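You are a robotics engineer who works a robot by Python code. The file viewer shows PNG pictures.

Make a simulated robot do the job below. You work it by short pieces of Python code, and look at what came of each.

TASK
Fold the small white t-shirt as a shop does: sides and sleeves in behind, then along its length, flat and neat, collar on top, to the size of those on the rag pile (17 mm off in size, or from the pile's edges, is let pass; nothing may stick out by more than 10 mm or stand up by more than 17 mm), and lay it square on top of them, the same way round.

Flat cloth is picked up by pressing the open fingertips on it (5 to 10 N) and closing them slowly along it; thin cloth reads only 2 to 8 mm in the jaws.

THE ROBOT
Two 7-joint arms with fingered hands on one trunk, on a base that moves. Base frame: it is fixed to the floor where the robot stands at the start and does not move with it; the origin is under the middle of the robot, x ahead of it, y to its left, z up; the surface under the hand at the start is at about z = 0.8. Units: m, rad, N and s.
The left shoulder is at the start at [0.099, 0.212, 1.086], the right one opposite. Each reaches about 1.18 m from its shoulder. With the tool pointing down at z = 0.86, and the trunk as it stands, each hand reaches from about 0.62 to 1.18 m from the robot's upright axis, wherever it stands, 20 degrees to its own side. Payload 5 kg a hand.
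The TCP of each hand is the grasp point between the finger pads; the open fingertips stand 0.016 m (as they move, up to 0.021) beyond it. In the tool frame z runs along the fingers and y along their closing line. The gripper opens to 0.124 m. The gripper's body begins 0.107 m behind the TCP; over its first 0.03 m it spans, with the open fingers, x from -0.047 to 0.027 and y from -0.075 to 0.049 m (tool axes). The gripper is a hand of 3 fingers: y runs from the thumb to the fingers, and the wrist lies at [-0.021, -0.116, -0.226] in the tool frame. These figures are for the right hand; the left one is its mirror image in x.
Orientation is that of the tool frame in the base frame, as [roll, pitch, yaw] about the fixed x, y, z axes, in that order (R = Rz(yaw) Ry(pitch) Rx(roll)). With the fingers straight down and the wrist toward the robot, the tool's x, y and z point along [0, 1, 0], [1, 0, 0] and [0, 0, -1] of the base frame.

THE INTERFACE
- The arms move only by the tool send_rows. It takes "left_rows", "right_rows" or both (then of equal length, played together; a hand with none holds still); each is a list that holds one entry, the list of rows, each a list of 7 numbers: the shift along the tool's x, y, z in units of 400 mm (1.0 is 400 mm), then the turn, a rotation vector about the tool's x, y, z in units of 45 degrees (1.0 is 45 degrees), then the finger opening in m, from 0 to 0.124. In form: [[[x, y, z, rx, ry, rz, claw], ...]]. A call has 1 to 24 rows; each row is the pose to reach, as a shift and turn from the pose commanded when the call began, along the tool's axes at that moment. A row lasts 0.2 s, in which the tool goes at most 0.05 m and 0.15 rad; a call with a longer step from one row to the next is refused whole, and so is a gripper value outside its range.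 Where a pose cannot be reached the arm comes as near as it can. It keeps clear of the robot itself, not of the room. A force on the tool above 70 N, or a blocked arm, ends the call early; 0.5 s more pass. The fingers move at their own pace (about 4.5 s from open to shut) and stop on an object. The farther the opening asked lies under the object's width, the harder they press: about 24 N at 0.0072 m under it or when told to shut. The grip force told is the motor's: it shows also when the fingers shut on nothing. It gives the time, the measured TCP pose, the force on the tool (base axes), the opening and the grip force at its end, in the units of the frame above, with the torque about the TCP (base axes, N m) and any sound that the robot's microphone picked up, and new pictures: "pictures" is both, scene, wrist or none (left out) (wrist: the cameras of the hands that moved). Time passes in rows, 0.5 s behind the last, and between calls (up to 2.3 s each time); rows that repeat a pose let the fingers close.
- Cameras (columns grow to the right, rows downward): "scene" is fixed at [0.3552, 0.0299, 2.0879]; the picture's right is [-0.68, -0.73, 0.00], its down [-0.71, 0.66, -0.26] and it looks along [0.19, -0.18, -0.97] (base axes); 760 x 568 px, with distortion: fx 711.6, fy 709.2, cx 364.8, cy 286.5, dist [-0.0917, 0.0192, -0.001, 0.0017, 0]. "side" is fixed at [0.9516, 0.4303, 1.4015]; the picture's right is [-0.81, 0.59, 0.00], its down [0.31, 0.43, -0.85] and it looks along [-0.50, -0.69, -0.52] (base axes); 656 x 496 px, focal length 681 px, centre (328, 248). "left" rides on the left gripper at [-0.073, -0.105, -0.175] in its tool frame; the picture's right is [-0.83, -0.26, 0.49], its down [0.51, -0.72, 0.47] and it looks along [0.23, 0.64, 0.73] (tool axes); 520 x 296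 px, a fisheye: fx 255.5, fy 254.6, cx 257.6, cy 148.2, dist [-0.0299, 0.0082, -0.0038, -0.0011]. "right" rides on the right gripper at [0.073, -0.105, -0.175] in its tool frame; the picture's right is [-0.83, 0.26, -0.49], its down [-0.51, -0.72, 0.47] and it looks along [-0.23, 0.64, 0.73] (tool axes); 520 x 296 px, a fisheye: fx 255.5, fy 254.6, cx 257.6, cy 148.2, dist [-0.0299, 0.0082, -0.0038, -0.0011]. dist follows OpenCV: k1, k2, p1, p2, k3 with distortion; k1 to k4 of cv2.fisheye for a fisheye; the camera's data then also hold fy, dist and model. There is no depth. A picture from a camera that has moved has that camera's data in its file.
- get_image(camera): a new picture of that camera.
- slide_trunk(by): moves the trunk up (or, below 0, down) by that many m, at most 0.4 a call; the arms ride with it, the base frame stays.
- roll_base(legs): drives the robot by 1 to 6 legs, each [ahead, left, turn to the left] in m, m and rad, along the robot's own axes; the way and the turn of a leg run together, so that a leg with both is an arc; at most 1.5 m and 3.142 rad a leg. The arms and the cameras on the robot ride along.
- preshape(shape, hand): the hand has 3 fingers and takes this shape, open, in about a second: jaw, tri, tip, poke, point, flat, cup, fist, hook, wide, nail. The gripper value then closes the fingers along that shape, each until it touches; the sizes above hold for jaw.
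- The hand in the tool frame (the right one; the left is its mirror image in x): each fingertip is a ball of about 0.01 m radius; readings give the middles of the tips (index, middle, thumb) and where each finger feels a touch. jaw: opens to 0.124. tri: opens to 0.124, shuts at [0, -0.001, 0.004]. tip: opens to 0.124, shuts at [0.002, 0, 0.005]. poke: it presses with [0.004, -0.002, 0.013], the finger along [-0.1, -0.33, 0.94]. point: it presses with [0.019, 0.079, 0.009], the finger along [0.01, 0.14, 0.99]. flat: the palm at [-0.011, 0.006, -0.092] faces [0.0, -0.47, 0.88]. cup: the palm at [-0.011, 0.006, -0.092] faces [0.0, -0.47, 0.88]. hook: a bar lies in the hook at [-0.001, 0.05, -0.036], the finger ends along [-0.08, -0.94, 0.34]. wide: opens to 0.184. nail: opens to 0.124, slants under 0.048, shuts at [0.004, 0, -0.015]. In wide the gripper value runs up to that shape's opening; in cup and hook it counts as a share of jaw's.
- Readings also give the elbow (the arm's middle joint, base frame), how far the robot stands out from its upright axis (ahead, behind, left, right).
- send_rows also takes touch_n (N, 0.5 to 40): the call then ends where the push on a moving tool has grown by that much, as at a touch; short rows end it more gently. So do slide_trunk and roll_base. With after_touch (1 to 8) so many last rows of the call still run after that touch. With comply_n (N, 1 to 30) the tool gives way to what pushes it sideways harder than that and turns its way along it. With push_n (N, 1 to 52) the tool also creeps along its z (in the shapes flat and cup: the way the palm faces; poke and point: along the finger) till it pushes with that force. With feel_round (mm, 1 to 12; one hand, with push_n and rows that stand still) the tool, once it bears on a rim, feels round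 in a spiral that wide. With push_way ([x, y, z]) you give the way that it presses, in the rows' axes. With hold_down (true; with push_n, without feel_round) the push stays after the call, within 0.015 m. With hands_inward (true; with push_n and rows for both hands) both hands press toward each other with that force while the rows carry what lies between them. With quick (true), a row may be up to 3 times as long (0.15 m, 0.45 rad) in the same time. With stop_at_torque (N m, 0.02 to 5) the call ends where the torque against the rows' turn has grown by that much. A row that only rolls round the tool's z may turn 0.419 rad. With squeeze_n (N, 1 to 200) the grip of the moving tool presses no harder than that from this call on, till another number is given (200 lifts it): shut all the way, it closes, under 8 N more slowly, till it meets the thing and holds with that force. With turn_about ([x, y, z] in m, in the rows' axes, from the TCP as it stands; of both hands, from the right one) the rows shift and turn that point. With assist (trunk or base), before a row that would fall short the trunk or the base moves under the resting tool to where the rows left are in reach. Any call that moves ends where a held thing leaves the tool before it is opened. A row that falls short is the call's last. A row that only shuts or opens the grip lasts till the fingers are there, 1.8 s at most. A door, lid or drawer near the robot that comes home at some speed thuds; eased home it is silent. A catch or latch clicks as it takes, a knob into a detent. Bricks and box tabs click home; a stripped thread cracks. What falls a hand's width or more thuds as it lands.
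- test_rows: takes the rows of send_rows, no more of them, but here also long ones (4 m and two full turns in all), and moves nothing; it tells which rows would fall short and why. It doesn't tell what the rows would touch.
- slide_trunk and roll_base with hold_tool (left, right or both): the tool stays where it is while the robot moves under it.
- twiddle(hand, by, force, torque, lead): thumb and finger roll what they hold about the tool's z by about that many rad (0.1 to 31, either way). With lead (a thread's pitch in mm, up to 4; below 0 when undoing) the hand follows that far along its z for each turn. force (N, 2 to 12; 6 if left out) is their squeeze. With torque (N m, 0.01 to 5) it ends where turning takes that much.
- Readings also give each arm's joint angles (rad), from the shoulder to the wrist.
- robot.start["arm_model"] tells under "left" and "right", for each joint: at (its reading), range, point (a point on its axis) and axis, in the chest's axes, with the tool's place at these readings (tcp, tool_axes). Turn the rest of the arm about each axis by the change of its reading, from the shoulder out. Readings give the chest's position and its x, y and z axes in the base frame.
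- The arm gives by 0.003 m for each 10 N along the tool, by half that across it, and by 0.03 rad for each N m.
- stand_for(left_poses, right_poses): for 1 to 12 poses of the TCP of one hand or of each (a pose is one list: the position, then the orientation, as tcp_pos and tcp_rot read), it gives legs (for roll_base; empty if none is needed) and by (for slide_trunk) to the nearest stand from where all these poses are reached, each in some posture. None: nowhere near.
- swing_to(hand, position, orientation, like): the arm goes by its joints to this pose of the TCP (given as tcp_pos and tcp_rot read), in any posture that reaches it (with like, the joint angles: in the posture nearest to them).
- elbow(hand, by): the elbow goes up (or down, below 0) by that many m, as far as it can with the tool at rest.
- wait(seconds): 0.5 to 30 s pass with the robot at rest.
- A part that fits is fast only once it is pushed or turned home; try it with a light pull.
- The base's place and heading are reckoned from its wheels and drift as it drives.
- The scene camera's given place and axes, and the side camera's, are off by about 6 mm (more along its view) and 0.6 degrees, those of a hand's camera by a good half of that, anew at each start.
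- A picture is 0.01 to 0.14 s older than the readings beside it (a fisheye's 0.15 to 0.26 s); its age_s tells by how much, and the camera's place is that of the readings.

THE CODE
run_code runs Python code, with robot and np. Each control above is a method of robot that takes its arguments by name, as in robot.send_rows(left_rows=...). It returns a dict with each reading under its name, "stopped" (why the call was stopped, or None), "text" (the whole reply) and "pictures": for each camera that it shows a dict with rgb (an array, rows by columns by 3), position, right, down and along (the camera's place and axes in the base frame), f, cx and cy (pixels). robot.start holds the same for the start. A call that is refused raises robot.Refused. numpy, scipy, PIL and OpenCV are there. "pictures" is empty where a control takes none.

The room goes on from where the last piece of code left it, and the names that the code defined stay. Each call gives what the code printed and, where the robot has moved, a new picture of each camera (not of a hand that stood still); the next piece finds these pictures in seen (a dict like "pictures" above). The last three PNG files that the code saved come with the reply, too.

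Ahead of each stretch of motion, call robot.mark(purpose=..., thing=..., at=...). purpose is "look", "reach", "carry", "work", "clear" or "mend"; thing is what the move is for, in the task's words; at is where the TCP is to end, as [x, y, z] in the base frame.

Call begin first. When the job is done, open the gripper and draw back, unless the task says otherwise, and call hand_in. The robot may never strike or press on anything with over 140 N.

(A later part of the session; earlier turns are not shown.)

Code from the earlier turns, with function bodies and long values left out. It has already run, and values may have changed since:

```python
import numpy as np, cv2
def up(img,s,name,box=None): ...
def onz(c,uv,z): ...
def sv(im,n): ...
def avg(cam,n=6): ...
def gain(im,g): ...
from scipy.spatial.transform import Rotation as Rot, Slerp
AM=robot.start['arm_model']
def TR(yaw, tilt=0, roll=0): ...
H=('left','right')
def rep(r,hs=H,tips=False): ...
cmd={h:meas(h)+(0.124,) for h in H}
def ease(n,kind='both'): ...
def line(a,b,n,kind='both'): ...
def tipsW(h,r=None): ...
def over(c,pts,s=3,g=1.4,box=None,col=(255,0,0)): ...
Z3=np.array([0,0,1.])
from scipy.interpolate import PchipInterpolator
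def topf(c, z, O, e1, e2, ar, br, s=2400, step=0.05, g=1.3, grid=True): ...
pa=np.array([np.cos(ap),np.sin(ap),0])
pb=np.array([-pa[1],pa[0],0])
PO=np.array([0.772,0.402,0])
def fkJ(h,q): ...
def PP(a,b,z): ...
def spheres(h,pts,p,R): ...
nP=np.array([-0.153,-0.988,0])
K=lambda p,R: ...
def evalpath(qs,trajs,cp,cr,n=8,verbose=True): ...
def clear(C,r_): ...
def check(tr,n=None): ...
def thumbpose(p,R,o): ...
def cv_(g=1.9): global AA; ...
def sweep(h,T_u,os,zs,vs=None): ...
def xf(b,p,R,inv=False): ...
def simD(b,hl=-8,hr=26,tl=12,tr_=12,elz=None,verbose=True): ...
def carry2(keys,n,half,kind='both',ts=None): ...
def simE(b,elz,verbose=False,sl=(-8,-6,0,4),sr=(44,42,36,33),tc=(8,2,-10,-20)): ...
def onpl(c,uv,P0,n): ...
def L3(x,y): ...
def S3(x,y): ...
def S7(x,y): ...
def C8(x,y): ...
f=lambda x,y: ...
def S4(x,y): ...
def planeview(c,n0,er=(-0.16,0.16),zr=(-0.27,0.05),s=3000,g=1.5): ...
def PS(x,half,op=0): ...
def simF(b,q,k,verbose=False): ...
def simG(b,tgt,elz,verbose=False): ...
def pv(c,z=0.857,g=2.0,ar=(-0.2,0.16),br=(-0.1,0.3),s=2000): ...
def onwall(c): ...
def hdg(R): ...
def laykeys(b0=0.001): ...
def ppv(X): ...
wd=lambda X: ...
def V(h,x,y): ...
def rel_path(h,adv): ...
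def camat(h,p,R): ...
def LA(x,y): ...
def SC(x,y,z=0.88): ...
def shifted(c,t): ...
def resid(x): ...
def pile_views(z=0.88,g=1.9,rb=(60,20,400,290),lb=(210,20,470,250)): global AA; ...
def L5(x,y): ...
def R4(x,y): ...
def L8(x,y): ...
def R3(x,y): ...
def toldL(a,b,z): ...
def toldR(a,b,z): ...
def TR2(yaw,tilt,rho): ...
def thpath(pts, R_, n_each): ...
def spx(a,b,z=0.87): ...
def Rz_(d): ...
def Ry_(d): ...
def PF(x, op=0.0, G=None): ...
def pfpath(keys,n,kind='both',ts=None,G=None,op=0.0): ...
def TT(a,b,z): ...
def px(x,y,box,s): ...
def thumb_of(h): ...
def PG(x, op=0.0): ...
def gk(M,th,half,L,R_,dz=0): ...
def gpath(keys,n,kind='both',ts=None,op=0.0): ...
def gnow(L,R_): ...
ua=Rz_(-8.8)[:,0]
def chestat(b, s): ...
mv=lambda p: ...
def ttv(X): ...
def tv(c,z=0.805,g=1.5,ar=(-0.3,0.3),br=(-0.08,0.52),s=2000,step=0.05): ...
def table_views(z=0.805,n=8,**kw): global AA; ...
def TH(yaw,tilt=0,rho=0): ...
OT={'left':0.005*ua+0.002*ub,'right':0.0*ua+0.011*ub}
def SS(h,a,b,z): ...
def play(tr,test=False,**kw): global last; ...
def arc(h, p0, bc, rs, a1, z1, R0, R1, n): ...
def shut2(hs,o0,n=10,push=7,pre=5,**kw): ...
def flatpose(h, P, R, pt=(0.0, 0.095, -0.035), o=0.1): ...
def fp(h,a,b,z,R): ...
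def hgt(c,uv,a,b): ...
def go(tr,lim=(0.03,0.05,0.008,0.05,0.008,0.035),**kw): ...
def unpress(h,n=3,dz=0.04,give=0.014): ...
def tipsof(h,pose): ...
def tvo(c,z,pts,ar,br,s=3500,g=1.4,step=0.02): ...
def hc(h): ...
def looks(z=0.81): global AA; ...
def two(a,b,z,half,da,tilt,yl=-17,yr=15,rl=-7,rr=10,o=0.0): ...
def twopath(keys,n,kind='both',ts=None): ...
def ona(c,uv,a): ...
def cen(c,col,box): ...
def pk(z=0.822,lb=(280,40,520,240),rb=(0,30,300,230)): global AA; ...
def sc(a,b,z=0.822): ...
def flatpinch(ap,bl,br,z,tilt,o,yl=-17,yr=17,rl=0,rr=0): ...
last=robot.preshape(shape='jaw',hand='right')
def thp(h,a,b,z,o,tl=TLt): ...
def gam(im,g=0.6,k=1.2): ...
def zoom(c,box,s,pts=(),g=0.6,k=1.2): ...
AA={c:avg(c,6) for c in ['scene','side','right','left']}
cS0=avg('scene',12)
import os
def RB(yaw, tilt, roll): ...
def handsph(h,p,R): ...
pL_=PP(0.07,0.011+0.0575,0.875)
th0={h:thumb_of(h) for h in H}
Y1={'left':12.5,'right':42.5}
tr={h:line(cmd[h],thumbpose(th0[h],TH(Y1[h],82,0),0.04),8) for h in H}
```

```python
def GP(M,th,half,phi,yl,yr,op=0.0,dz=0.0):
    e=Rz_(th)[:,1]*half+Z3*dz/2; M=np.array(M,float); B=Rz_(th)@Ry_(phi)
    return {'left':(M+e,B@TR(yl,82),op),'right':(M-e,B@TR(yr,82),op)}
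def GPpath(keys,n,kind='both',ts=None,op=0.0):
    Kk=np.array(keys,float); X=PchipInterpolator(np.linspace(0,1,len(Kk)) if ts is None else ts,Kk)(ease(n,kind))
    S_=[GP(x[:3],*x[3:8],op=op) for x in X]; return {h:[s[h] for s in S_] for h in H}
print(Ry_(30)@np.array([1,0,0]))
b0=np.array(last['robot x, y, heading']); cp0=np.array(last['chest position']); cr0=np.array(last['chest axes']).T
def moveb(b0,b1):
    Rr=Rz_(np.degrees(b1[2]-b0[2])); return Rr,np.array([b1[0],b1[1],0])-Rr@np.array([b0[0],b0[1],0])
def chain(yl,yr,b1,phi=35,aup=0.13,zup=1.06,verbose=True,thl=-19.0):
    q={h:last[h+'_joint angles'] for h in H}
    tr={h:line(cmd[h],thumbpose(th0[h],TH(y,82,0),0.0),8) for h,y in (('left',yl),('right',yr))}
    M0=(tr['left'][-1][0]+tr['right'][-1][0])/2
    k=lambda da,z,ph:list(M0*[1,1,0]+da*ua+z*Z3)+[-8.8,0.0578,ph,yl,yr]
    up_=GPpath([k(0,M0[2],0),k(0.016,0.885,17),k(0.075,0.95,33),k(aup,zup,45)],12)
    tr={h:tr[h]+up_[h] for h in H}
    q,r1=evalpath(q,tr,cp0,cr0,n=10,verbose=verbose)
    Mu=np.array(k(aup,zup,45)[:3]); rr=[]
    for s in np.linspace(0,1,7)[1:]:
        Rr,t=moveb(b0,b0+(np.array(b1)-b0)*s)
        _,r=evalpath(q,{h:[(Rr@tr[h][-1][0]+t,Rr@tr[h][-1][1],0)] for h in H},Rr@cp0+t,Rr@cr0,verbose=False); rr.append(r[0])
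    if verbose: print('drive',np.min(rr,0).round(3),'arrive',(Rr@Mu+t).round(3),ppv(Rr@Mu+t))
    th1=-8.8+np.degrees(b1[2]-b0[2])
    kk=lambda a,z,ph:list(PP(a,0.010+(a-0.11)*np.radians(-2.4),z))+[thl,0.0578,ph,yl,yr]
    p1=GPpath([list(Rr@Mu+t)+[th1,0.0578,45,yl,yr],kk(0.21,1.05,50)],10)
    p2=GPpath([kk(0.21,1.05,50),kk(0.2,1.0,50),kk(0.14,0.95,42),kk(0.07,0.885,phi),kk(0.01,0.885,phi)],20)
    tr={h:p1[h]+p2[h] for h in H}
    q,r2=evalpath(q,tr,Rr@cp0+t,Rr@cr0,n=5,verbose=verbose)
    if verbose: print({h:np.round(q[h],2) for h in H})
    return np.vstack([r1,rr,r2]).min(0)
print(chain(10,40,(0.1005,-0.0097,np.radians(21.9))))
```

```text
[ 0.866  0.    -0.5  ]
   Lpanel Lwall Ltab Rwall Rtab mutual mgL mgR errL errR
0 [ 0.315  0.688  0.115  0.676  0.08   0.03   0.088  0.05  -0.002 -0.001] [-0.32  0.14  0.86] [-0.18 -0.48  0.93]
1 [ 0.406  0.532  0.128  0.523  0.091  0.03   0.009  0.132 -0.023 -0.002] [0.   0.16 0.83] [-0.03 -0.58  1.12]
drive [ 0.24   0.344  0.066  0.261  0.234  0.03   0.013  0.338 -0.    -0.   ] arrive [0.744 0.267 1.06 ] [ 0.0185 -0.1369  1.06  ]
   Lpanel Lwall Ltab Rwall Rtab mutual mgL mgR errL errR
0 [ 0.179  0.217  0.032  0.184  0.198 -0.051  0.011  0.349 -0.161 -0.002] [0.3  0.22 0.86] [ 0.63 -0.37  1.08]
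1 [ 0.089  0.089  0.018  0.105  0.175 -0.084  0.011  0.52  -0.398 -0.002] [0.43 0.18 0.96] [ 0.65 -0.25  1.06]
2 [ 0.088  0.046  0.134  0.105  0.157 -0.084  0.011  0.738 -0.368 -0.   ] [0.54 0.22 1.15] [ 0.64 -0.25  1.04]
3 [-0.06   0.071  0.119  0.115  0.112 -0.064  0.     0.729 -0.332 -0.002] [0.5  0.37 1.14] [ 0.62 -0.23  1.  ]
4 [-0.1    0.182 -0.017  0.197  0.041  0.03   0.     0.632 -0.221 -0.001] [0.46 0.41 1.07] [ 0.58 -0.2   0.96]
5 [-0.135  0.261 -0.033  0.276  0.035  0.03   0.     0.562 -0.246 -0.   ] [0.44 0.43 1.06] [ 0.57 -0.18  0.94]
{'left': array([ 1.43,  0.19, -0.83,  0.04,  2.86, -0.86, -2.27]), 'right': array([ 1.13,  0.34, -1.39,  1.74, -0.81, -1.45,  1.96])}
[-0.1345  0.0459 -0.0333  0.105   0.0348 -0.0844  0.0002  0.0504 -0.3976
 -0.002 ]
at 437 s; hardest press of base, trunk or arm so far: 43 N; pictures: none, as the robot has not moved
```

```python
def iksolve(h,q,p,R,cp,cr,it=60):
    q=np.array(q,float); pl=cr.T@(np.array(p)-cp); Rl=cr.T@R
    for i in range(it):
        a,B,pts,J=fkJ(h,q); e=np.r_[pl-a,cv2.Rodrigues(Rl@B.T)[0].ravel()]
        if np.linalg.norm(e)<5e-4: break
        dq=J.T@np.linalg.solve(J@J.T+1e-4*np.eye(6),e); q=q+dq*min(1,0.2/abs(dq).max())
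    return q,pts,J,np.linalg.norm(e)
def selfmotion(h,q,p,R,cp,cr,step=0.15,n=25):
    rg=np.array(AM[h]['range']); q,pts,J,e=iksolve(h,q,p,R,cp,cr); out=[]
    for sg in (-1,1):
        qq=q.copy(); JJ=J; prev=None; o=[]
        for k in range(n):
            v=np.linalg.svd(JJ)[2][-1]
            if prev is None: v=v*sg*np.sign(v[2])
            elif v@prev<0: v=-v
            prev=v
            if not(sg==-1 and k==0) and k or sg==-1: qq=qq+step*v
            qq,pp,JJ,e=iksolve(h,qq,p,R,cp,cr)
            P_=np.array([cr@x+cp for x in pp]); mg=min((qq-rg[:,0]).min(),(rg[:,1]-qq).min())
            o.append((qq.copy(),P_,mg,clear(*spheres(h,P_,p,R)),e))
        out=o[::-1] if sg==-1 else out+o
    return out
def showsm(o,every=2):
    for qq,P_,mg,cl,e in [x for x in o if x[2]>0][::every]: print('  ',qq.round(2),'elbow',P_[3].round(2),'mg %.2f'%mg,np.round(cl,3))
qL=last['left_joint angles']
print('now'); showsm(selfmotion('left',qL,*cmd['left'][:2],cp0,cr0))
PL1=thumbpose(th0['left'],TH(10,82,0),0)
print('swivelled'); showsm(selfmotion('left',qL,*PL1[:2],cp0,cr0))
M0=(cmd['left'][0]+cmd['right'][0])/2
U=GP(M0*[1,1,0]+0.13*ua+1.06*Z3,-8.8,0.0578,45,10,40)
print('up'); o=selfmotion('left',qL,*U['left'][:2],cp0,cr0); showsm(o)
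b1=(0.1005,-0.0097,np.radians(21.9)); Rr,t=moveb(b0,b1)
for a_,z_,ph in ((0.21,1.05,50),(0.07,0.885,35),(0.01,0.885,35)):
    E=GP(PP(a_,0.01,z_),-19,0.0578,ph,10,40); print('pile',a_); showsm(selfmotion('left',[0.8,0.8,-0.8,1.5,0,0.8,0],*E['left'][:2],Rr@cp0+t,Rr@cr0))
```

```text
0.303]
   [ 1.49  0.68 -1.34  2.27 -0.09 -1.73  1.31] elbow [0.27 0.47 1.11] mg 0.25 [0.098 0.532 0.268]
   [ 1.32  0.64 -1.16  2.27 -0.17 -1.71  1.16] elbow [0.24 0.46 1.05] mg 0.25 [0.113 0.532 0.233]
   [ 1.16  0.57 -0.99  2.27 -0.25 -1.67  1.01] elbow [0.21 0.44 1.  ] mg 0.25 [0.139 0.532 0.211]
   [ 1.02  0.47 -0.83  2.27 -0.33 -1.62  0.85] elbow [0.18 0.4  0.94] mg 0.25 [0.177 0.532 0.205]
   [ 0.89  0.35 -0.69  2.27 -0.4  -1.56  0.68] elbow [0.14 0.36 0.9 ] mg 0.25 [0.228 0.532 0.208]
   [ 0.79  0.2  -0.56  2.27 -0.46 -1.48  0.5 ] elbow [0.09 0.3  0.86] mg 0.25 [0.291 0.532 0.214]
   [ 0.7   0.04 -0.44  2.27 -0.52 -1.39  0.33] elbow [0.05 0.23 0.84] mg 0.25 [0.364 0.532 0.225]
   [ 0.62 -0.13 -0.34  2.27 -0.55 -1.28  0.15] elbow [-0.    0.16  0.83] mg 0.25 [0.415 0.532 0.233]
   [ 0.57 -0.31 -0.25  2.27 -0.57 -1.18 -0.03] elbow [-0.04  0.09  0.84] mg 0.09 [0.455 0.532 0.246]
pile 0.21
   [ 2.38  0.35 -2.56  1.41 -0.7  -0.32  2.83] elbow [0.42 0.5  1.44] mg 0.01 [0.033 0.088 0.307]
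   [ 2.33  0.41 -2.44  1.41 -0.58 -0.27  2.6 ] elbow [0.41 0.53 1.42] mg 0.12 [0.018 0.088 0.307]
   [ 2.28  0.45 -2.35  1.41 -0.43 -0.24  2.37] elbow [0.4  0.54 1.4 ] mg 0.22 [0.004 0.088 0.307]
   [ 2.24  0.49 -2.26  1.41 -0.26 -0.22  2.14] elbow [0.4  0.55 1.38] mg 0.30 [-0.007  0.088  0.307]
   [ 2.19  0.52 -2.18  1.41 -0.1  -0.21  1.91] elbow [0.39 0.56 1.36] mg 0.38 [-0.015  0.088  0.307]
   [ 2.15  0.54 -2.1   1.41  0.07 -0.21  1.68] elbow [0.39 0.57 1.34] mg 0.46 [-0.022  0.088  0.307]
   [ 2.1   0.56 -2.02  1.41  0.24 -0.22  1.45] elbow [0.38 0.58 1.33] mg 0.54 [-0.028  0.088  0.307]
   [ 2.05  0.58 -1.93  1.41  0.4  -0.24  1.23] elbow [0.38 0.58 1.31] mg 0.64 [-0.033  0.088  0.307]
   [ 1.98  0.6  -1.82  1.41  0.55 -0.27  1.  ] elbow [0.37 0.59 1.28] mg 0.75 [-0.037  0.088  0.307]
   [ 1.9   0.61 -1.68  1.41  0.68 -0.31  0.79] elbow [0.37 0.59 1.25] mg 0.88 [-0.039  0.088  0.307]
   [ 1.8   0.61 -1.52  1.41  0.77 -0.37  0.58] elbow [0.36 0.59 1.22] mg 1.01 [-0.037  0.088  0.307]
   [ 1.68  0.6  -1.34  1.41  0.82 -0.44  0.4 ] elbow [0.36 0.58 1.18] mg 1.00 [-0.03   0.088  0.294]
   [ 1.56  0.57 -1.14  1.41  0.84 -0.53  0.24] elbow [0.36 0.57 1.13] mg 0.97 [-0.015  0.088  0.262]
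   [ 1.45  0.51 -0.93  1.41  0.83 -0.62  0.08] elbow [0.36 0.55 1.09] mg 0.91 [0.007 0.088 0.219]
   [ 1.35  0.42 -0.73  1.41  0.8  -0.72 -0.06] elbow [0.36 0.51 1.05] mg 0.83 [0.034 0.088 0.176]
   [ 1.26  0.32 -0.54  1.41  0.75 -0.81 -0.21] elbow [0.37 0.47 1.01] mg 0.72 [0.052 0.088 0.136]
   [ 1.2   0.2  -0.35  1.41  0.68 -0.91 -0.36] elbow [0.38 0.42 0.98] mg 0.60 [0.064 0.088 0.104]
   [ 1.17  0.06 -0.17  1.41  0.6  -1.   -0.5 ] elbow [0.4  0.36 0.97] mg 0.46 [0.064 0.088 0.082]
   [ 1.16 -0.08  0.01  1.41  0.51 -1.08 -0.65] elbow [0.42 0.31 0.96] mg 0.32 [0.064 0.088 0.077]
   [ 1.17 -0.22  0.19  1.41  0.4  -1.15 -0.81] elbow [0.44 0.25 0.97] mg 0.18 [0.064 0.088 0.088]
   [ 1.21 -0.35  0.38  1.41  0.3  -1.2  -0.96] elbow [0.46 0.2  1.  ] mg 0.05 [0.064 0.088 0.111]
pile 0.07
   [ 1.93  0.73 -2.26  1.57 -1.11 -0.68  2.67] elbow [0.31 0.63 1.25] mg 0.30 [-0.065  0.238  0.091]
   [ 1.8   0.79 -2.05  1.57 -1.15 -0.57  2.58] elbow [0.28 0.64 1.21] mg 0.42 [-0.07   0.238  0.091]
   [ 1.65  0.83 -1.83  1.57 -1.18 -0.46  2.49] elbow [0.26 0.64 1.17] mg 0.51 [-0.069  0.238  0.091]
   [ 1.5   0.84 -1.61  1.57 -1.19 -0.36  2.39] elbow [0.24 0.63 1.13] mg 0.61 [-0.062  0.238  0.091]
   [ 1.36  0.84 -1.4   1.57 -1.16 -0.27  2.26] elbow [0.22 0.63 1.09] mg 0.74 [-0.05   0.238  0.091]
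   [ 1.25  0.82 -1.23  1.57 -1.08 -0.19  2.09] elbow [0.21 0.61 1.06] mg 0.91 [-0.037  0.238  0.091]
   [ 1.17  0.79 -1.11  1.57 -0.93 -0.14  1.88] elbow [0.2  0.6  1.04] mg 0.94 [-0.025  0.238  0.091]
   [ 1.12  0.78 -1.04  1.57 -0.75 -0.11  1.66] elbow [0.2  0.6  1.02] mg 0.94 [-0.017  0.238  0.091]
   [ 1.09  0.76 -0.99  1.57 -0.56 -0.09  1.44] elbow [0.19 0.59 1.02] mg 0.94 [-0.011  0.238  0.091]
   [ 1.07  0.75 -0.95  1.57 -0.36 -0.08  1.22] elbow [0.19 0.59 1.01] mg 0.94 [-0.006  0.238  0.088]
   [ 1.05  0.74 -0.92  1.57 -0.16 -0.08  1.01] elbow [0.19 0.58 1.  ] mg 0.94 [-0.002  0.238  0.085]
   [ 1.04  0.73 -0.9   1.57  0.05 -0.08  0.79] elbow [0.19 0.58 1.  ] mg 0.94 [-0.     0.238  0.083]
   [ 1.02  0.72 -0.87  1.57  0.25 -0.08  0.57] elbow [0.19 0.57 0.99] mg 0.94 [0.001 0.238 0.08 ]
   [ 1.    0.71 -0.84  1.57  0.45 -0.08  0.35] elbow [0.19 0.57 0.99] mg 0.94 [0.003 0.238 0.078]
   [ 0.98  0.7  -0.8   1.57  0.65 -0.1   0.13] elbow [0.18 0.56 0.98] mg 0.94 [0.006 0.238 0.074]
   [ 0.95  0.68 -0.75  1.57  0.84 -0.12 -0.09] elbow [0.18 0.55 0.97] mg 0.94 [0.01  0.238 0.07 ]
   [ 0.91  0.64 -0.68  1.57  1.01 -0.16 -0.32] elbow [0.18 0.54 0.95] mg 0.94 [0.017 0.238 0.063]
   [ 0.86  0.57 -0.56  1.57  1.14 -0.24 -0.53] elbow [0.18 0.51 0.93] mg 0.94 [0.028 0.238 0.052]
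   [ 0.8   0.47 -0.4   1.57  1.19 -0.35 -0.7 ] elbow [0.18 0.47 0.9 ] mg 0.87 [0.033 0.238 0.038]
   [ 0.75  0.33 -0.23  1.57  1.17 -0.49 -0.84] elbow [0.2  0.42 0.87] mg 0.74 [0.033 0.238 0.025]
   [ 0.73  0.19 -0.06  1.57  1.13 -0.64 -0.96] elbow [0.22 0.36 0.85] mg 0.59 [0.033 0.238 0.016]
   [ 0.73  0.03  0.11  1.57  1.06 -0.79 -1.08] elbow [0.24 0.3  0.84] mg 0.43 [0.033 0.238 0.013]
   [ 0.76 -0.12  0.27  1.57  0.98 -0.93 -1.19] elbow [0.28 0.24 0.85] mg 0.28 [ 0.033  0.238 -0.   ]
   [ 0.81 -0.26  0.44  1.57  0.89 -1.06 -1.31] elbow [0.32 0.19 0.87] mg 0.14 [0.033 0.238 0.01 ]
   [ 0.89 -0.38  0.62  1.57  0.8  -1.18 -1.42] elbow [0.36 0.15 0.9 ] mg 0.02 [0.033 0.238 0.021]
pile 0.01
   [ 1.83  0.9  -2.11  1.68 -1.2  -0.61  2.59] elbow [0.24 0.66 1.22] mg 0.41 [-0.084  0.297  0.091]
   [ 1.67  0.94 -1.89  1.68 -1.23 -0.5   2.52] elbow [0.21 0.66 1.18] mg 0.48 [-0.082  0.297  0.091]
   [ 1.52  0.96 -1.67  1.68 -1.24 -0.41  2.44] elbow [0.19 0.66 1.15] mg 0.56 [-0.076  0.297  0.091]
   [ 1.36  0.96 -1.45  1.68 -1.24 -0.32  2.35] elbow [0.17 0.65 1.11] mg 0.65 [-0.065  0.297  0.091]
   [ 1.21  0.94 -1.25  1.68 -1.2  -0.23  2.23] elbow [0.16 0.64 1.08] mg 0.77 [-0.051  0.297  0.091]
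   [ 1.1   0.91 -1.08  1.68 -1.1  -0.15  2.06] elbow [0.15 0.62 1.05] mg 0.83 [-0.037  0.297  0.091]
   [ 1.03  0.88 -0.99  1.68 -0.93 -0.11  1.85] elbow [0.14 0.61 1.03] mg 0.83 [-0.026  0.297  0.091]
   [ 0.99  0.87 -0.93  1.68 -0.74 -0.09  1.63] elbow [0.14 0.61 1.02] mg 0.83 [-0.019  0.297  0.091]
   [ 0.97  0.85 -0.89  1.68 -0.54 -0.07  1.41] elbow [0.13 0.6  1.02] mg 0.83 [-0.015  0.297  0.091]
   [ 0.95  0.84 -0.86  1.68 -0.34 -0.07  1.2 ] elbow [0.13 0.6  1.01] mg 0.83 [-0.013  0.297  0.091]
   [ 0.94  0.84 -0.84  1.68 -0.13 -0.06  0.98] elbow [0.13 0.6  1.  ] mg 0.83 [-0.011  0.297  0.091]
   [ 0.92  0.83 -0.82  1.68  0.07 -0.06  0.76] elbow [0.13 0.59 1.  ] mg 0.83 [-0.01   0.297  0.091]
   [ 0.91  0.82 -0.79  1.68  0.28 -0.06  0.54] elbow [0.13 0.59 1.  ] mg 0.83 [-0.008  0.297  0.091]
   [ 0.9   0.81 -0.77  1.68  0.48 -0.07  0.33] elbow [0.13 0.59 0.99] mg 0.83 [-0.006  0.297  0.091]
   [ 0.88  0.79 -0.74  1.68  0.68 -0.08  0.11] elbow [0.13 0.58 0.98] mg 0.83 [-0.004  0.297  0.091]
   [ 0.85  0.77 -0.69  1.68  0.88 -0.1  -0.11] elbow [0.13 0.57 0.98] mg 0.83 [-0.001  0.297  0.088]
   [ 0.82  0.74 -0.63  1.68  1.06 -0.14 -0.33] elbow [0.12 0.56 0.96] mg 0.83 [0.005 0.297 0.083]
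   [ 0.76  0.67 -0.51  1.68  1.19 -0.22 -0.54] elbow [0.12 0.54 0.94] mg 0.83 [0.016 0.297 0.072]
   [ 0.7   0.56 -0.36  1.68  1.24 -0.34 -0.7 ] elbow [0.13 0.49 0.9 ] mg 0.83 [0.022 0.297 0.056]
   [ 0.65  0.42 -0.19  1.68  1.23 -0.49 -0.83] elbow [0.14 0.44 0.87] mg 0.82 [0.022 0.297 0.039]
   [ 0.63  0.26 -0.03  1.68  1.18 -0.65 -0.94] elbow [0.16 0.38 0.84] mg 0.67 [0.022 0.297 0.022]
   [ 0.64  0.1   0.12  1.68  1.12 -0.81 -1.05] elbow [0.19 0.32 0.83] mg 0.51 [0.022 0.297 0.011]
   [ 0.67 -0.05  0.28  1.68  1.04 -0.96 -1.15] elbow [0.23 0.26 0.83] mg 0.35 [0.022 0.297 0.009]
   [ 0.73 -0.2   0.44  1.68  0.96 -1.1  -1.26] elbow [0.28 0.2  0.85] mg 0.20 [0.022 0.297 0.006]
   [ 0.81 -0.33  0.61  1.68  0.86 -1.23 -1.37] elbow [0.32 0.16 0.88] mg 0.07 [0.022 0.297 0.014]
at 437 s; hardest press of base, trunk or arm so far: 43 N; pictures: none, as the robot has not moved
```

```python
print('corner',onz(AA['scene'],(497,372),0.797),ttv(onz(AA['scene'],(497,372),0.797)))
print(robot.start['text'][:1800])
sv(np.vstack([over(AA['left'],[],s=3,g=2.6),over(AA['right'],[],s=3,g=2.6)]),'a.png')
print(os.listdir('pics')[:10],len(os.listdir('pics')))
```

```text
corner [ 0.326  -0.2721  0.797 ] [-0.0015 -0.2452  0.797 ]
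t: 0.0
left_tcp_pos: [0.668, 0.1828, 1.0268]
left_tcp_rot: [-3.138, -0.002, 1.578]
left_force: [0.0, 0.0, 0.0]
left_torque: [0.0, 0.0, 0.0]
left_opening: 0.1237
left_finger_force: 0.2
left_shape: jaw
left_fingertips: [[-0.0089, 0.0711, 0.0042], [0.0156, 0.0719, 0.0054], [0.0011, -0.0723, 0.0023]]
left_joint angles: [1.772, 0.735, -0.607, 2.197, 0.988, -2.018, 0.955]
left_elbow: [0.446, 0.5172, 0.9589]
right_tcp_pos: [0.5874, -0.3777, 1.1238]
right_tcp_rot: [3.138, 0.002, 1.564]
right_force: [0.0, 0.0, 0.0]
right_torque: [0.0, 0.0, 0.0]
right_opening: 0.1237
right_finger_force: 0.2
right_shape: jaw
right_fingertips: [[0.0091, 0.0714, 0.0039], [-0.0159, 0.0722, 0.0042], [0.0, -0.0713, 0.0017]]
right_joint angles: [0.702, 1.927, 0.382, 2.175, 1.693, -1.225, 0.754]
right_elbow: [0.1199, -0.6558, 1.2669]
trunk travel left (down, up): [-0.275, 0.289]
robot x, y, heading: [0.0011, -0.0023, -0.001]
stands out: [0.76, 0.3, 0.61, 0.75]
chest position: [0.0828, -0.0, 1.0979]
chest axes: [[0.8073, 0.0, -0.5901], [0.0, 1.0, 0.0], [0.5901, 0.0, 0.8073]]
['2163_right.json', '1297_scene.json', '2458_right.png', '1630_right.json', '813_left.json', '2301_scene.json', '171_side.png', '1335_left.png', '424_side.png', '986_left.png'] 5956
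at 437 s; hardest press of base, trunk or arm so far: 43 N; pictures: a.png
```

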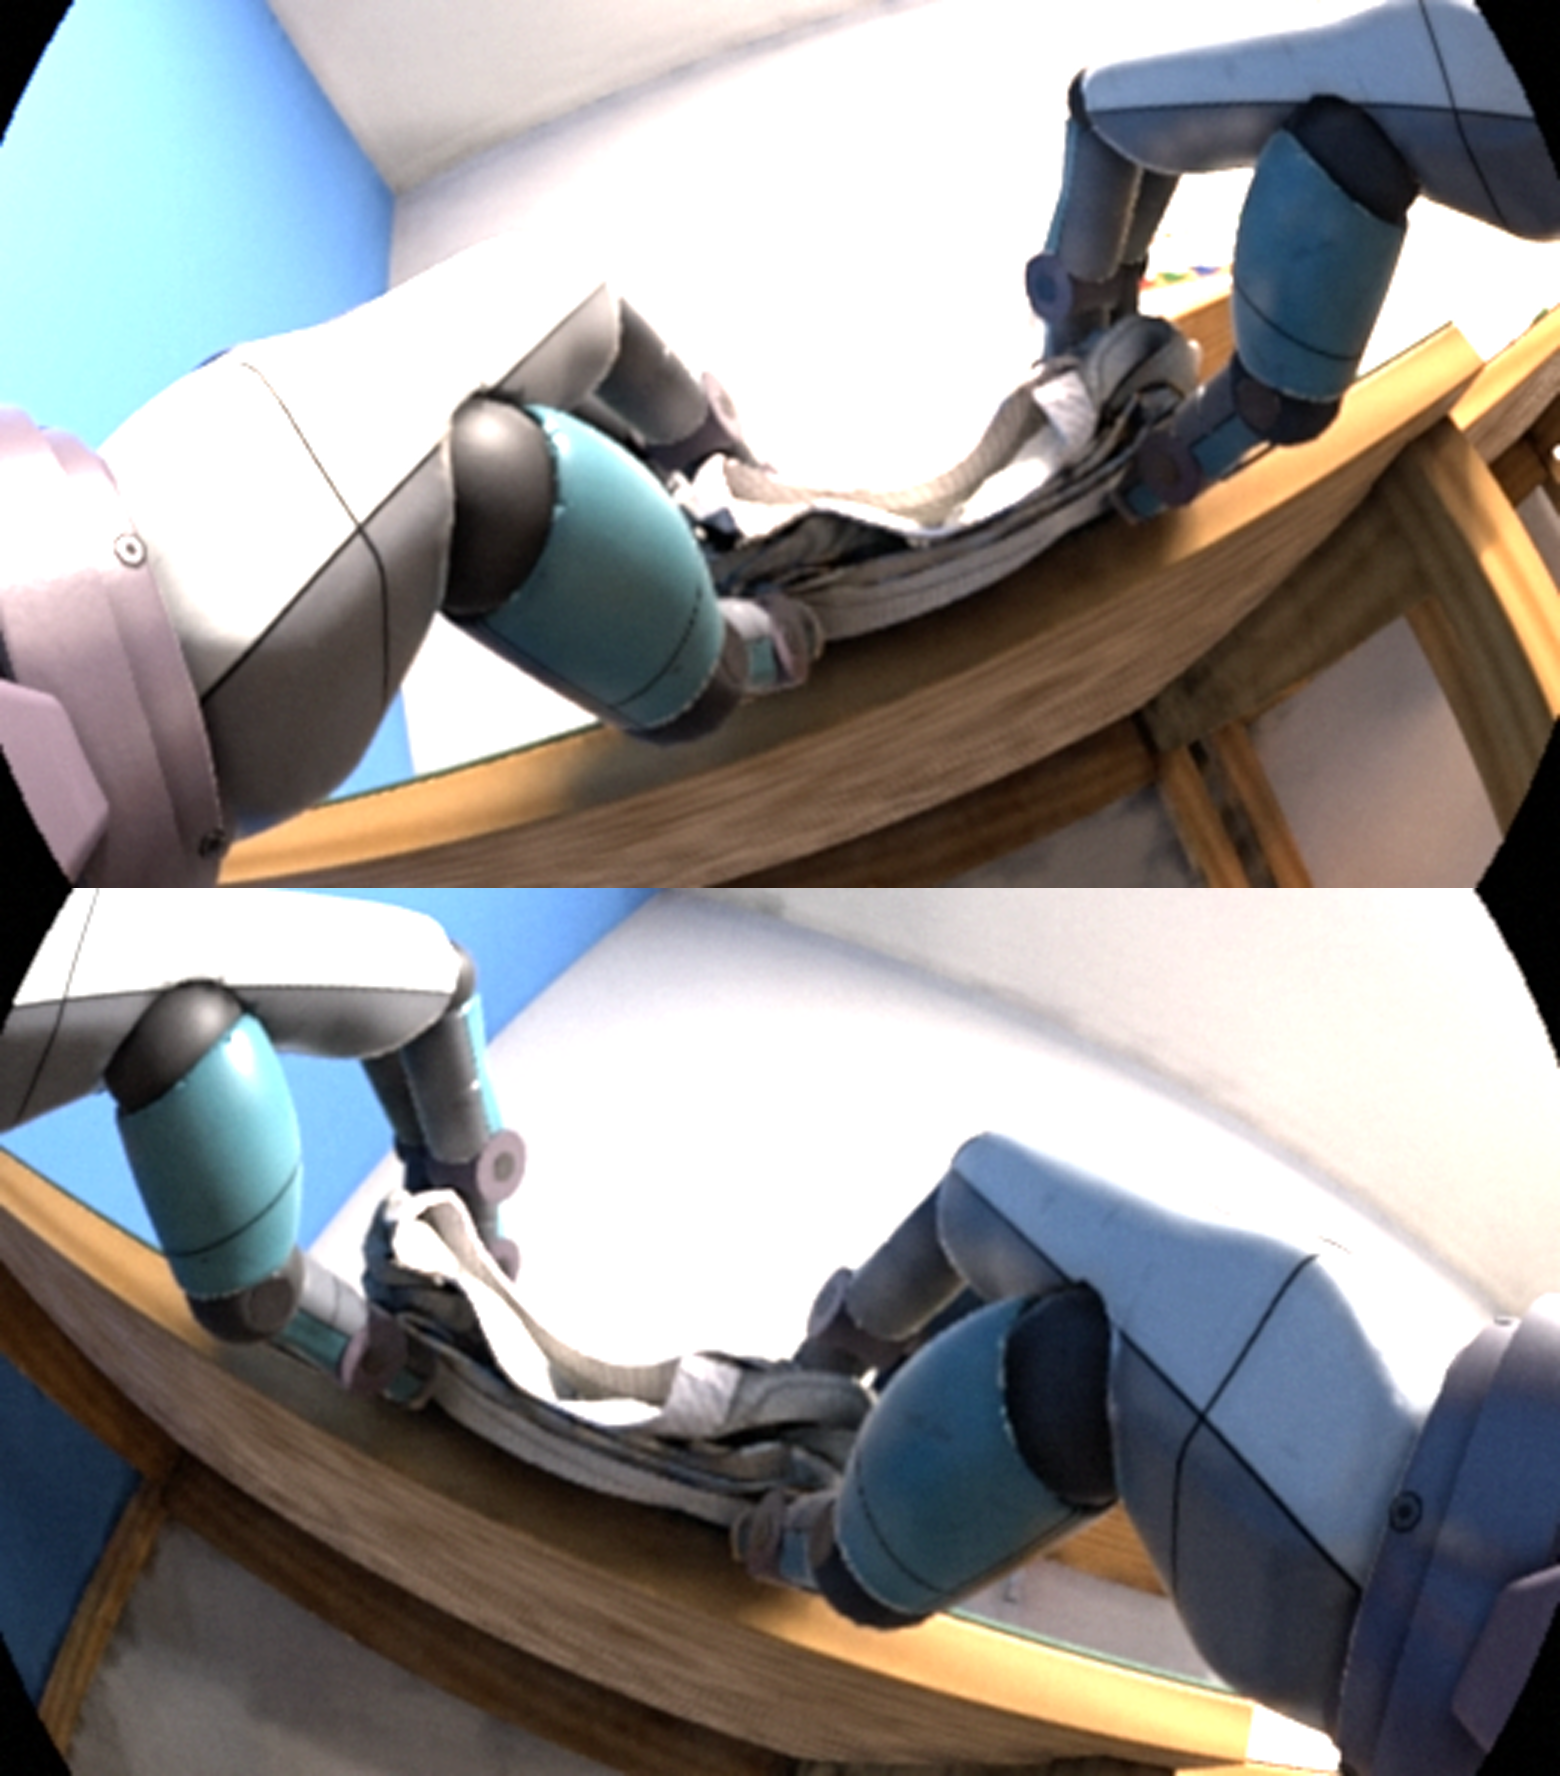

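```python
LEG=np.array([TT(0.03,-0.175,0),TT(0.03,-0.215,0),TT(0.07,-0.175,0)])
def legrel(b): return ((LEG-[b[0],b[1],0])@Rz_(np.degrees(b[2])))[:,:2]
print(legrel((0.1005,-0.0097,np.radians(21.9))).round(3),legrel((0,0,0)).round(3))
for b in [(0.03,-0.06,30),(0.06,-0.08,40),(0.02,-0.10,38),(0.0,-0.06,26)]:
    b1=(b[0],b[1],np.radians(b[2])); Rr,t=moveb(b0,b1); print(b,'leg',legrel(b1)[0].round(3))
    for a_,z_,ph in ((0.21,1.02,50),(0.07,0.885,37),(0.01,0.885,37)):
        E=GP(PP(a_,0.01,z_),-19,0.0578,ph,13,43)
        o=[x for x in selfmotion('left',[0.8,0.8,-0.8,1.5,0,0.8,0],*E['left'][:2],Rr@cp0+t,Rr@cr0,n=30) if x[2]>0.05]
        ok=[x for x in o if x[3][0]>0.032 and x[3][2]>0.025]
        print('  a',a_,'n',len(o),'ok',len(ok),'j4 %.2f'%o[0][0][3],'worst wall %.3f best %.3f'%(min(x[3][0] for x in o),max(x[3][0] for x in o)),'worst tab %.3f'%min(x[3][2] for x in o),'elbow z ok',np.round([x[1][3][2] for x in ok][::3],2))
```

```text
[[ 0.174 -0.283]
 [ 0.154 -0.318]
 [ 0.209 -0.304]] [[ 0.368 -0.208]
 [ 0.362 -0.247]
 [ 0.407 -0.214]]
(0.03, -0.06, 30) leg [ 0.219 -0.297]
  a 0.21 n 31 ok 31 j4 0.90 worst wall 0.064 best 0.076 worst tab 0.258 elbow z ok [1.34 1.3  1.29 1.29 1.29 1.29 1.29 1.29 1.28 1.28 1.14]
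  a 0.07 n 51 ok 37 j4 1.21 worst wall 0.016 best 0.046 worst tab 0.041 elbow z ok [1.05 1.04 1.04 1.04 1.04 1.04 1.03 1.02 0.99 0.94 0.91 0.9  0.92]
  a 0.01 n 53 ok 11 j4 1.36 worst wall -0.000 best 0.035 worst tab 0.033 elbow z ok [0.98 0.93 0.89 0.88]
(0.06, -0.08, 40) leg [ 0.154 -0.296]
  a 0.21 n 34 ok 34 j4 0.79 worst wall 0.076 best 0.076 worst tab 0.206 elbow z ok [1.32 1.3  1.29 1.28 1.27 1.26 1.25 1.23 1.19 1.15 1.11 1.08]
  a 0.07 n 45 ok 41 j4 1.13 worst wall 0.031 best 0.046 worst tab 0.048 elbow z ok [1.27 1.22 1.1  1.08 1.07 1.06 1.05 1.04 1.02 1.   0.96 0.93 0.92 0.93]
  a 0.01 n 46 ok 26 j4 1.28 worst wall 0.014 best 0.035 worst tab 0.038 elbow z ok [1.05 1.04 1.03 1.02 0.99 0.95 0.91 0.89 0.9 ]
(0.02, -0.1, 38) leg [ 0.208 -0.299]
  a 0.21 n 30 ok 30 j4 0.45 worst wall 0.076 best 0.076 worst tab 0.252 elbow z ok [1.27 1.25 1.24 1.23 1.21 1.2  1.18 1.16 1.15 1.15]
  a 0.07 n 41 ok 41 j4 0.95 worst wall 0.046 best 0.046 worst tab 0.061 elbow z ok [1.24 1.19 1.15 1.12 1.09 1.08 1.06 1.04 1.03 1.   0.97 0.95 0.95 0.97]
  a 0.01 n 43 ok 36 j4 1.13 worst wall 0.029 best 0.035 worst tab 0.048 elbow z ok [1.25 1.11 1.08 1.07 1.06 1.04 1.02 1.   0.96 0.93 0.92 0.93]
(0.0, -0.06, 26) leg [ 0.266 -0.294]
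  a 0.21 n 36 ok 36 j4 0.82 worst wall 0.067 best 0.076 worst tab 0.238 elbow z ok [1.33 1.31 1.3  1.29 1.28 1.28 1.27 1.27 1.26 1.23 1.18 1.14]
  a 0.07 n 50 ok 37 j4 1.17 worst wall 0.019 best 0.046 worst tab 0.045 elbow z ok [1.06 1.05 1.05 1.04 1.04 1.04 1.03 1.02 0.98 0.94 0.92 0.91 0.93]
  a 0.01 n 52 ok 12 j4 1.32 worst wall 0.001 best 0.035 worst tab 0.035 elbow z ok [0.99 0.94 0.9  0.88]
at 437 s; hardest press of base, trunk or arm so far: 43 N; pictures: none, as the robot has not moved
```

```python
YL,YR=12,43
y0={'left':-17,'right':17}; y1={'left':YL,'right':YR}
n=14; os_=[min(0.04,0.006*(i+1)) for i in range(n)]
s_=np.r_[0,0,ease(n-2)]
tr={h:[thumbpose(th0[h],TH(y0[h]+(y1[h]-y0[h])*s,82,0),o) for s,o in zip(s_,os_)] for h in H}
print(check(tr,7)); print(play(tr,test=True))
robot.mark(purpose='reach',thing='small white t-shirt',at=tr['left'][-1][0].round(3).tolist())
r=go(tr); rep(r,tips=True)
for h in H: print(h,r[h+'_joint angles'],r[h+'_elbow'],[ttv(x+OT[h]) for x in tipsW(h)])
def pk2():
    global AA
    AA={c:avg(c,6) for c in ['scene','side','right','left']}
    sv(tv(AA['scene'],0.825,ar=(-0.12,0.17),br=(-0.13,0.15),s=3500,step=0.02,g=1.15),'a.png')
    up(gain(AA['side']['rgb'],1.2),6,'b.png',(350,280,570,450))
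    sv(np.vstack([over(AA['left'],[],s=4,g=1.9,box=(180,55,480,240)),over(AA['right'],[],s=4,g=1.9,box=(30,55,330,240))]),'c.png')
pk2()
```

```text
Lpanel Lwall Ltab Rwall Rtab mutual mgL mgR errL errR
0 [ 0.299  0.692  0.112  0.684  0.098  0.044  0.372  0.339 -0.001 -0.001] [-0.28  0.26  0.83] [-0.21 -0.43  0.89]
1 [ 0.397  0.692  0.119  0.677  0.074  0.043  0.095  0.003 -0.001 -0.001] [-0.3   0.14  0.86] [-0.16 -0.48  0.93]
[ 0.2987  0.692   0.1119  0.6775  0.0738  0.0429  0.0947  0.0031 -0.0014
 -0.0015]
every row is in reach
left fingertips at the last pose, as now bent (base frame): [[0.363, 0.031, 0.837], [0.36, 0.055, 0.838], [0.357, 0.038, 0.816]]
right fingertips at the last pose, as now bent (base frame): [[0.339, -0.072, 0.837], [0.353, -0.093, 0.839], [0.34, -0.083, 0.814]]
   Lpanel Lwall Ltab Rwall Rtab mutual mgL mgR errL errR
0 [ 0.299  0.692  0.112  0.677  0.074  0.043  0.095  0.003 -0.001 -0.001] [-0.3   0.14  0.86] [-0.16 -0.48  0.93]
t 441.3 stopped None
  left [0.3567 0.0397 0.8264] yaw 5.7 z [ 0.989  0.055 -0.136] F [0.6, 1.7, 0.9] op 0.0397 gf 0.1 [[-0.0087, 0.0299, 0.0049], [0.0157, 0.0289, 0.0049], [0.0006, -0.0307, 0.0038]]
  right [ 0.3396 -0.0841  0.8268] yaw 32.1 z [ 0.823  0.552 -0.134] F [0.1, -0.9, -0.5] op 0.0389 gf 0.0 [[0.0096, 0.0303, 0.0055], [-0.0151, 0.0288, 0.0057], [0.0004, -0.0308, 0.0041]]
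   {"left joints allow a turn about the tool's z of": [1.745, -0.698], "right joints allow a turn about the tool's z of": [0.698, -3.142], 'hardest press of base, trunk or arm so far': '43 N'}
left [0.154, 0.213, -0.581, 1.796, 0.911, 1.005, -1.058] [-0.1949, 0.3521, 0.8211] [array([-0.0034,  0.0631,  0.8554]), array([-0.0086,  0.087 ,  0.8543]), array([-0.0143,  0.0699,  0.7955])]
right [0.681, 0.808, -1.162, 1.74, -2.304, -0.953, 2.918] [-0.138, -0.4979, 0.949] [array([-0.0163, -0.0329,  0.8561]), array([ 0.0005, -0.0511,  0.8545]), array([-0.0172, -0.046 ,  0.7957])]
at 441 s; hardest press of base, trunk or arm so far: 43 N; pictures: scene, right, left, side, a.png, b.png, c.png
```

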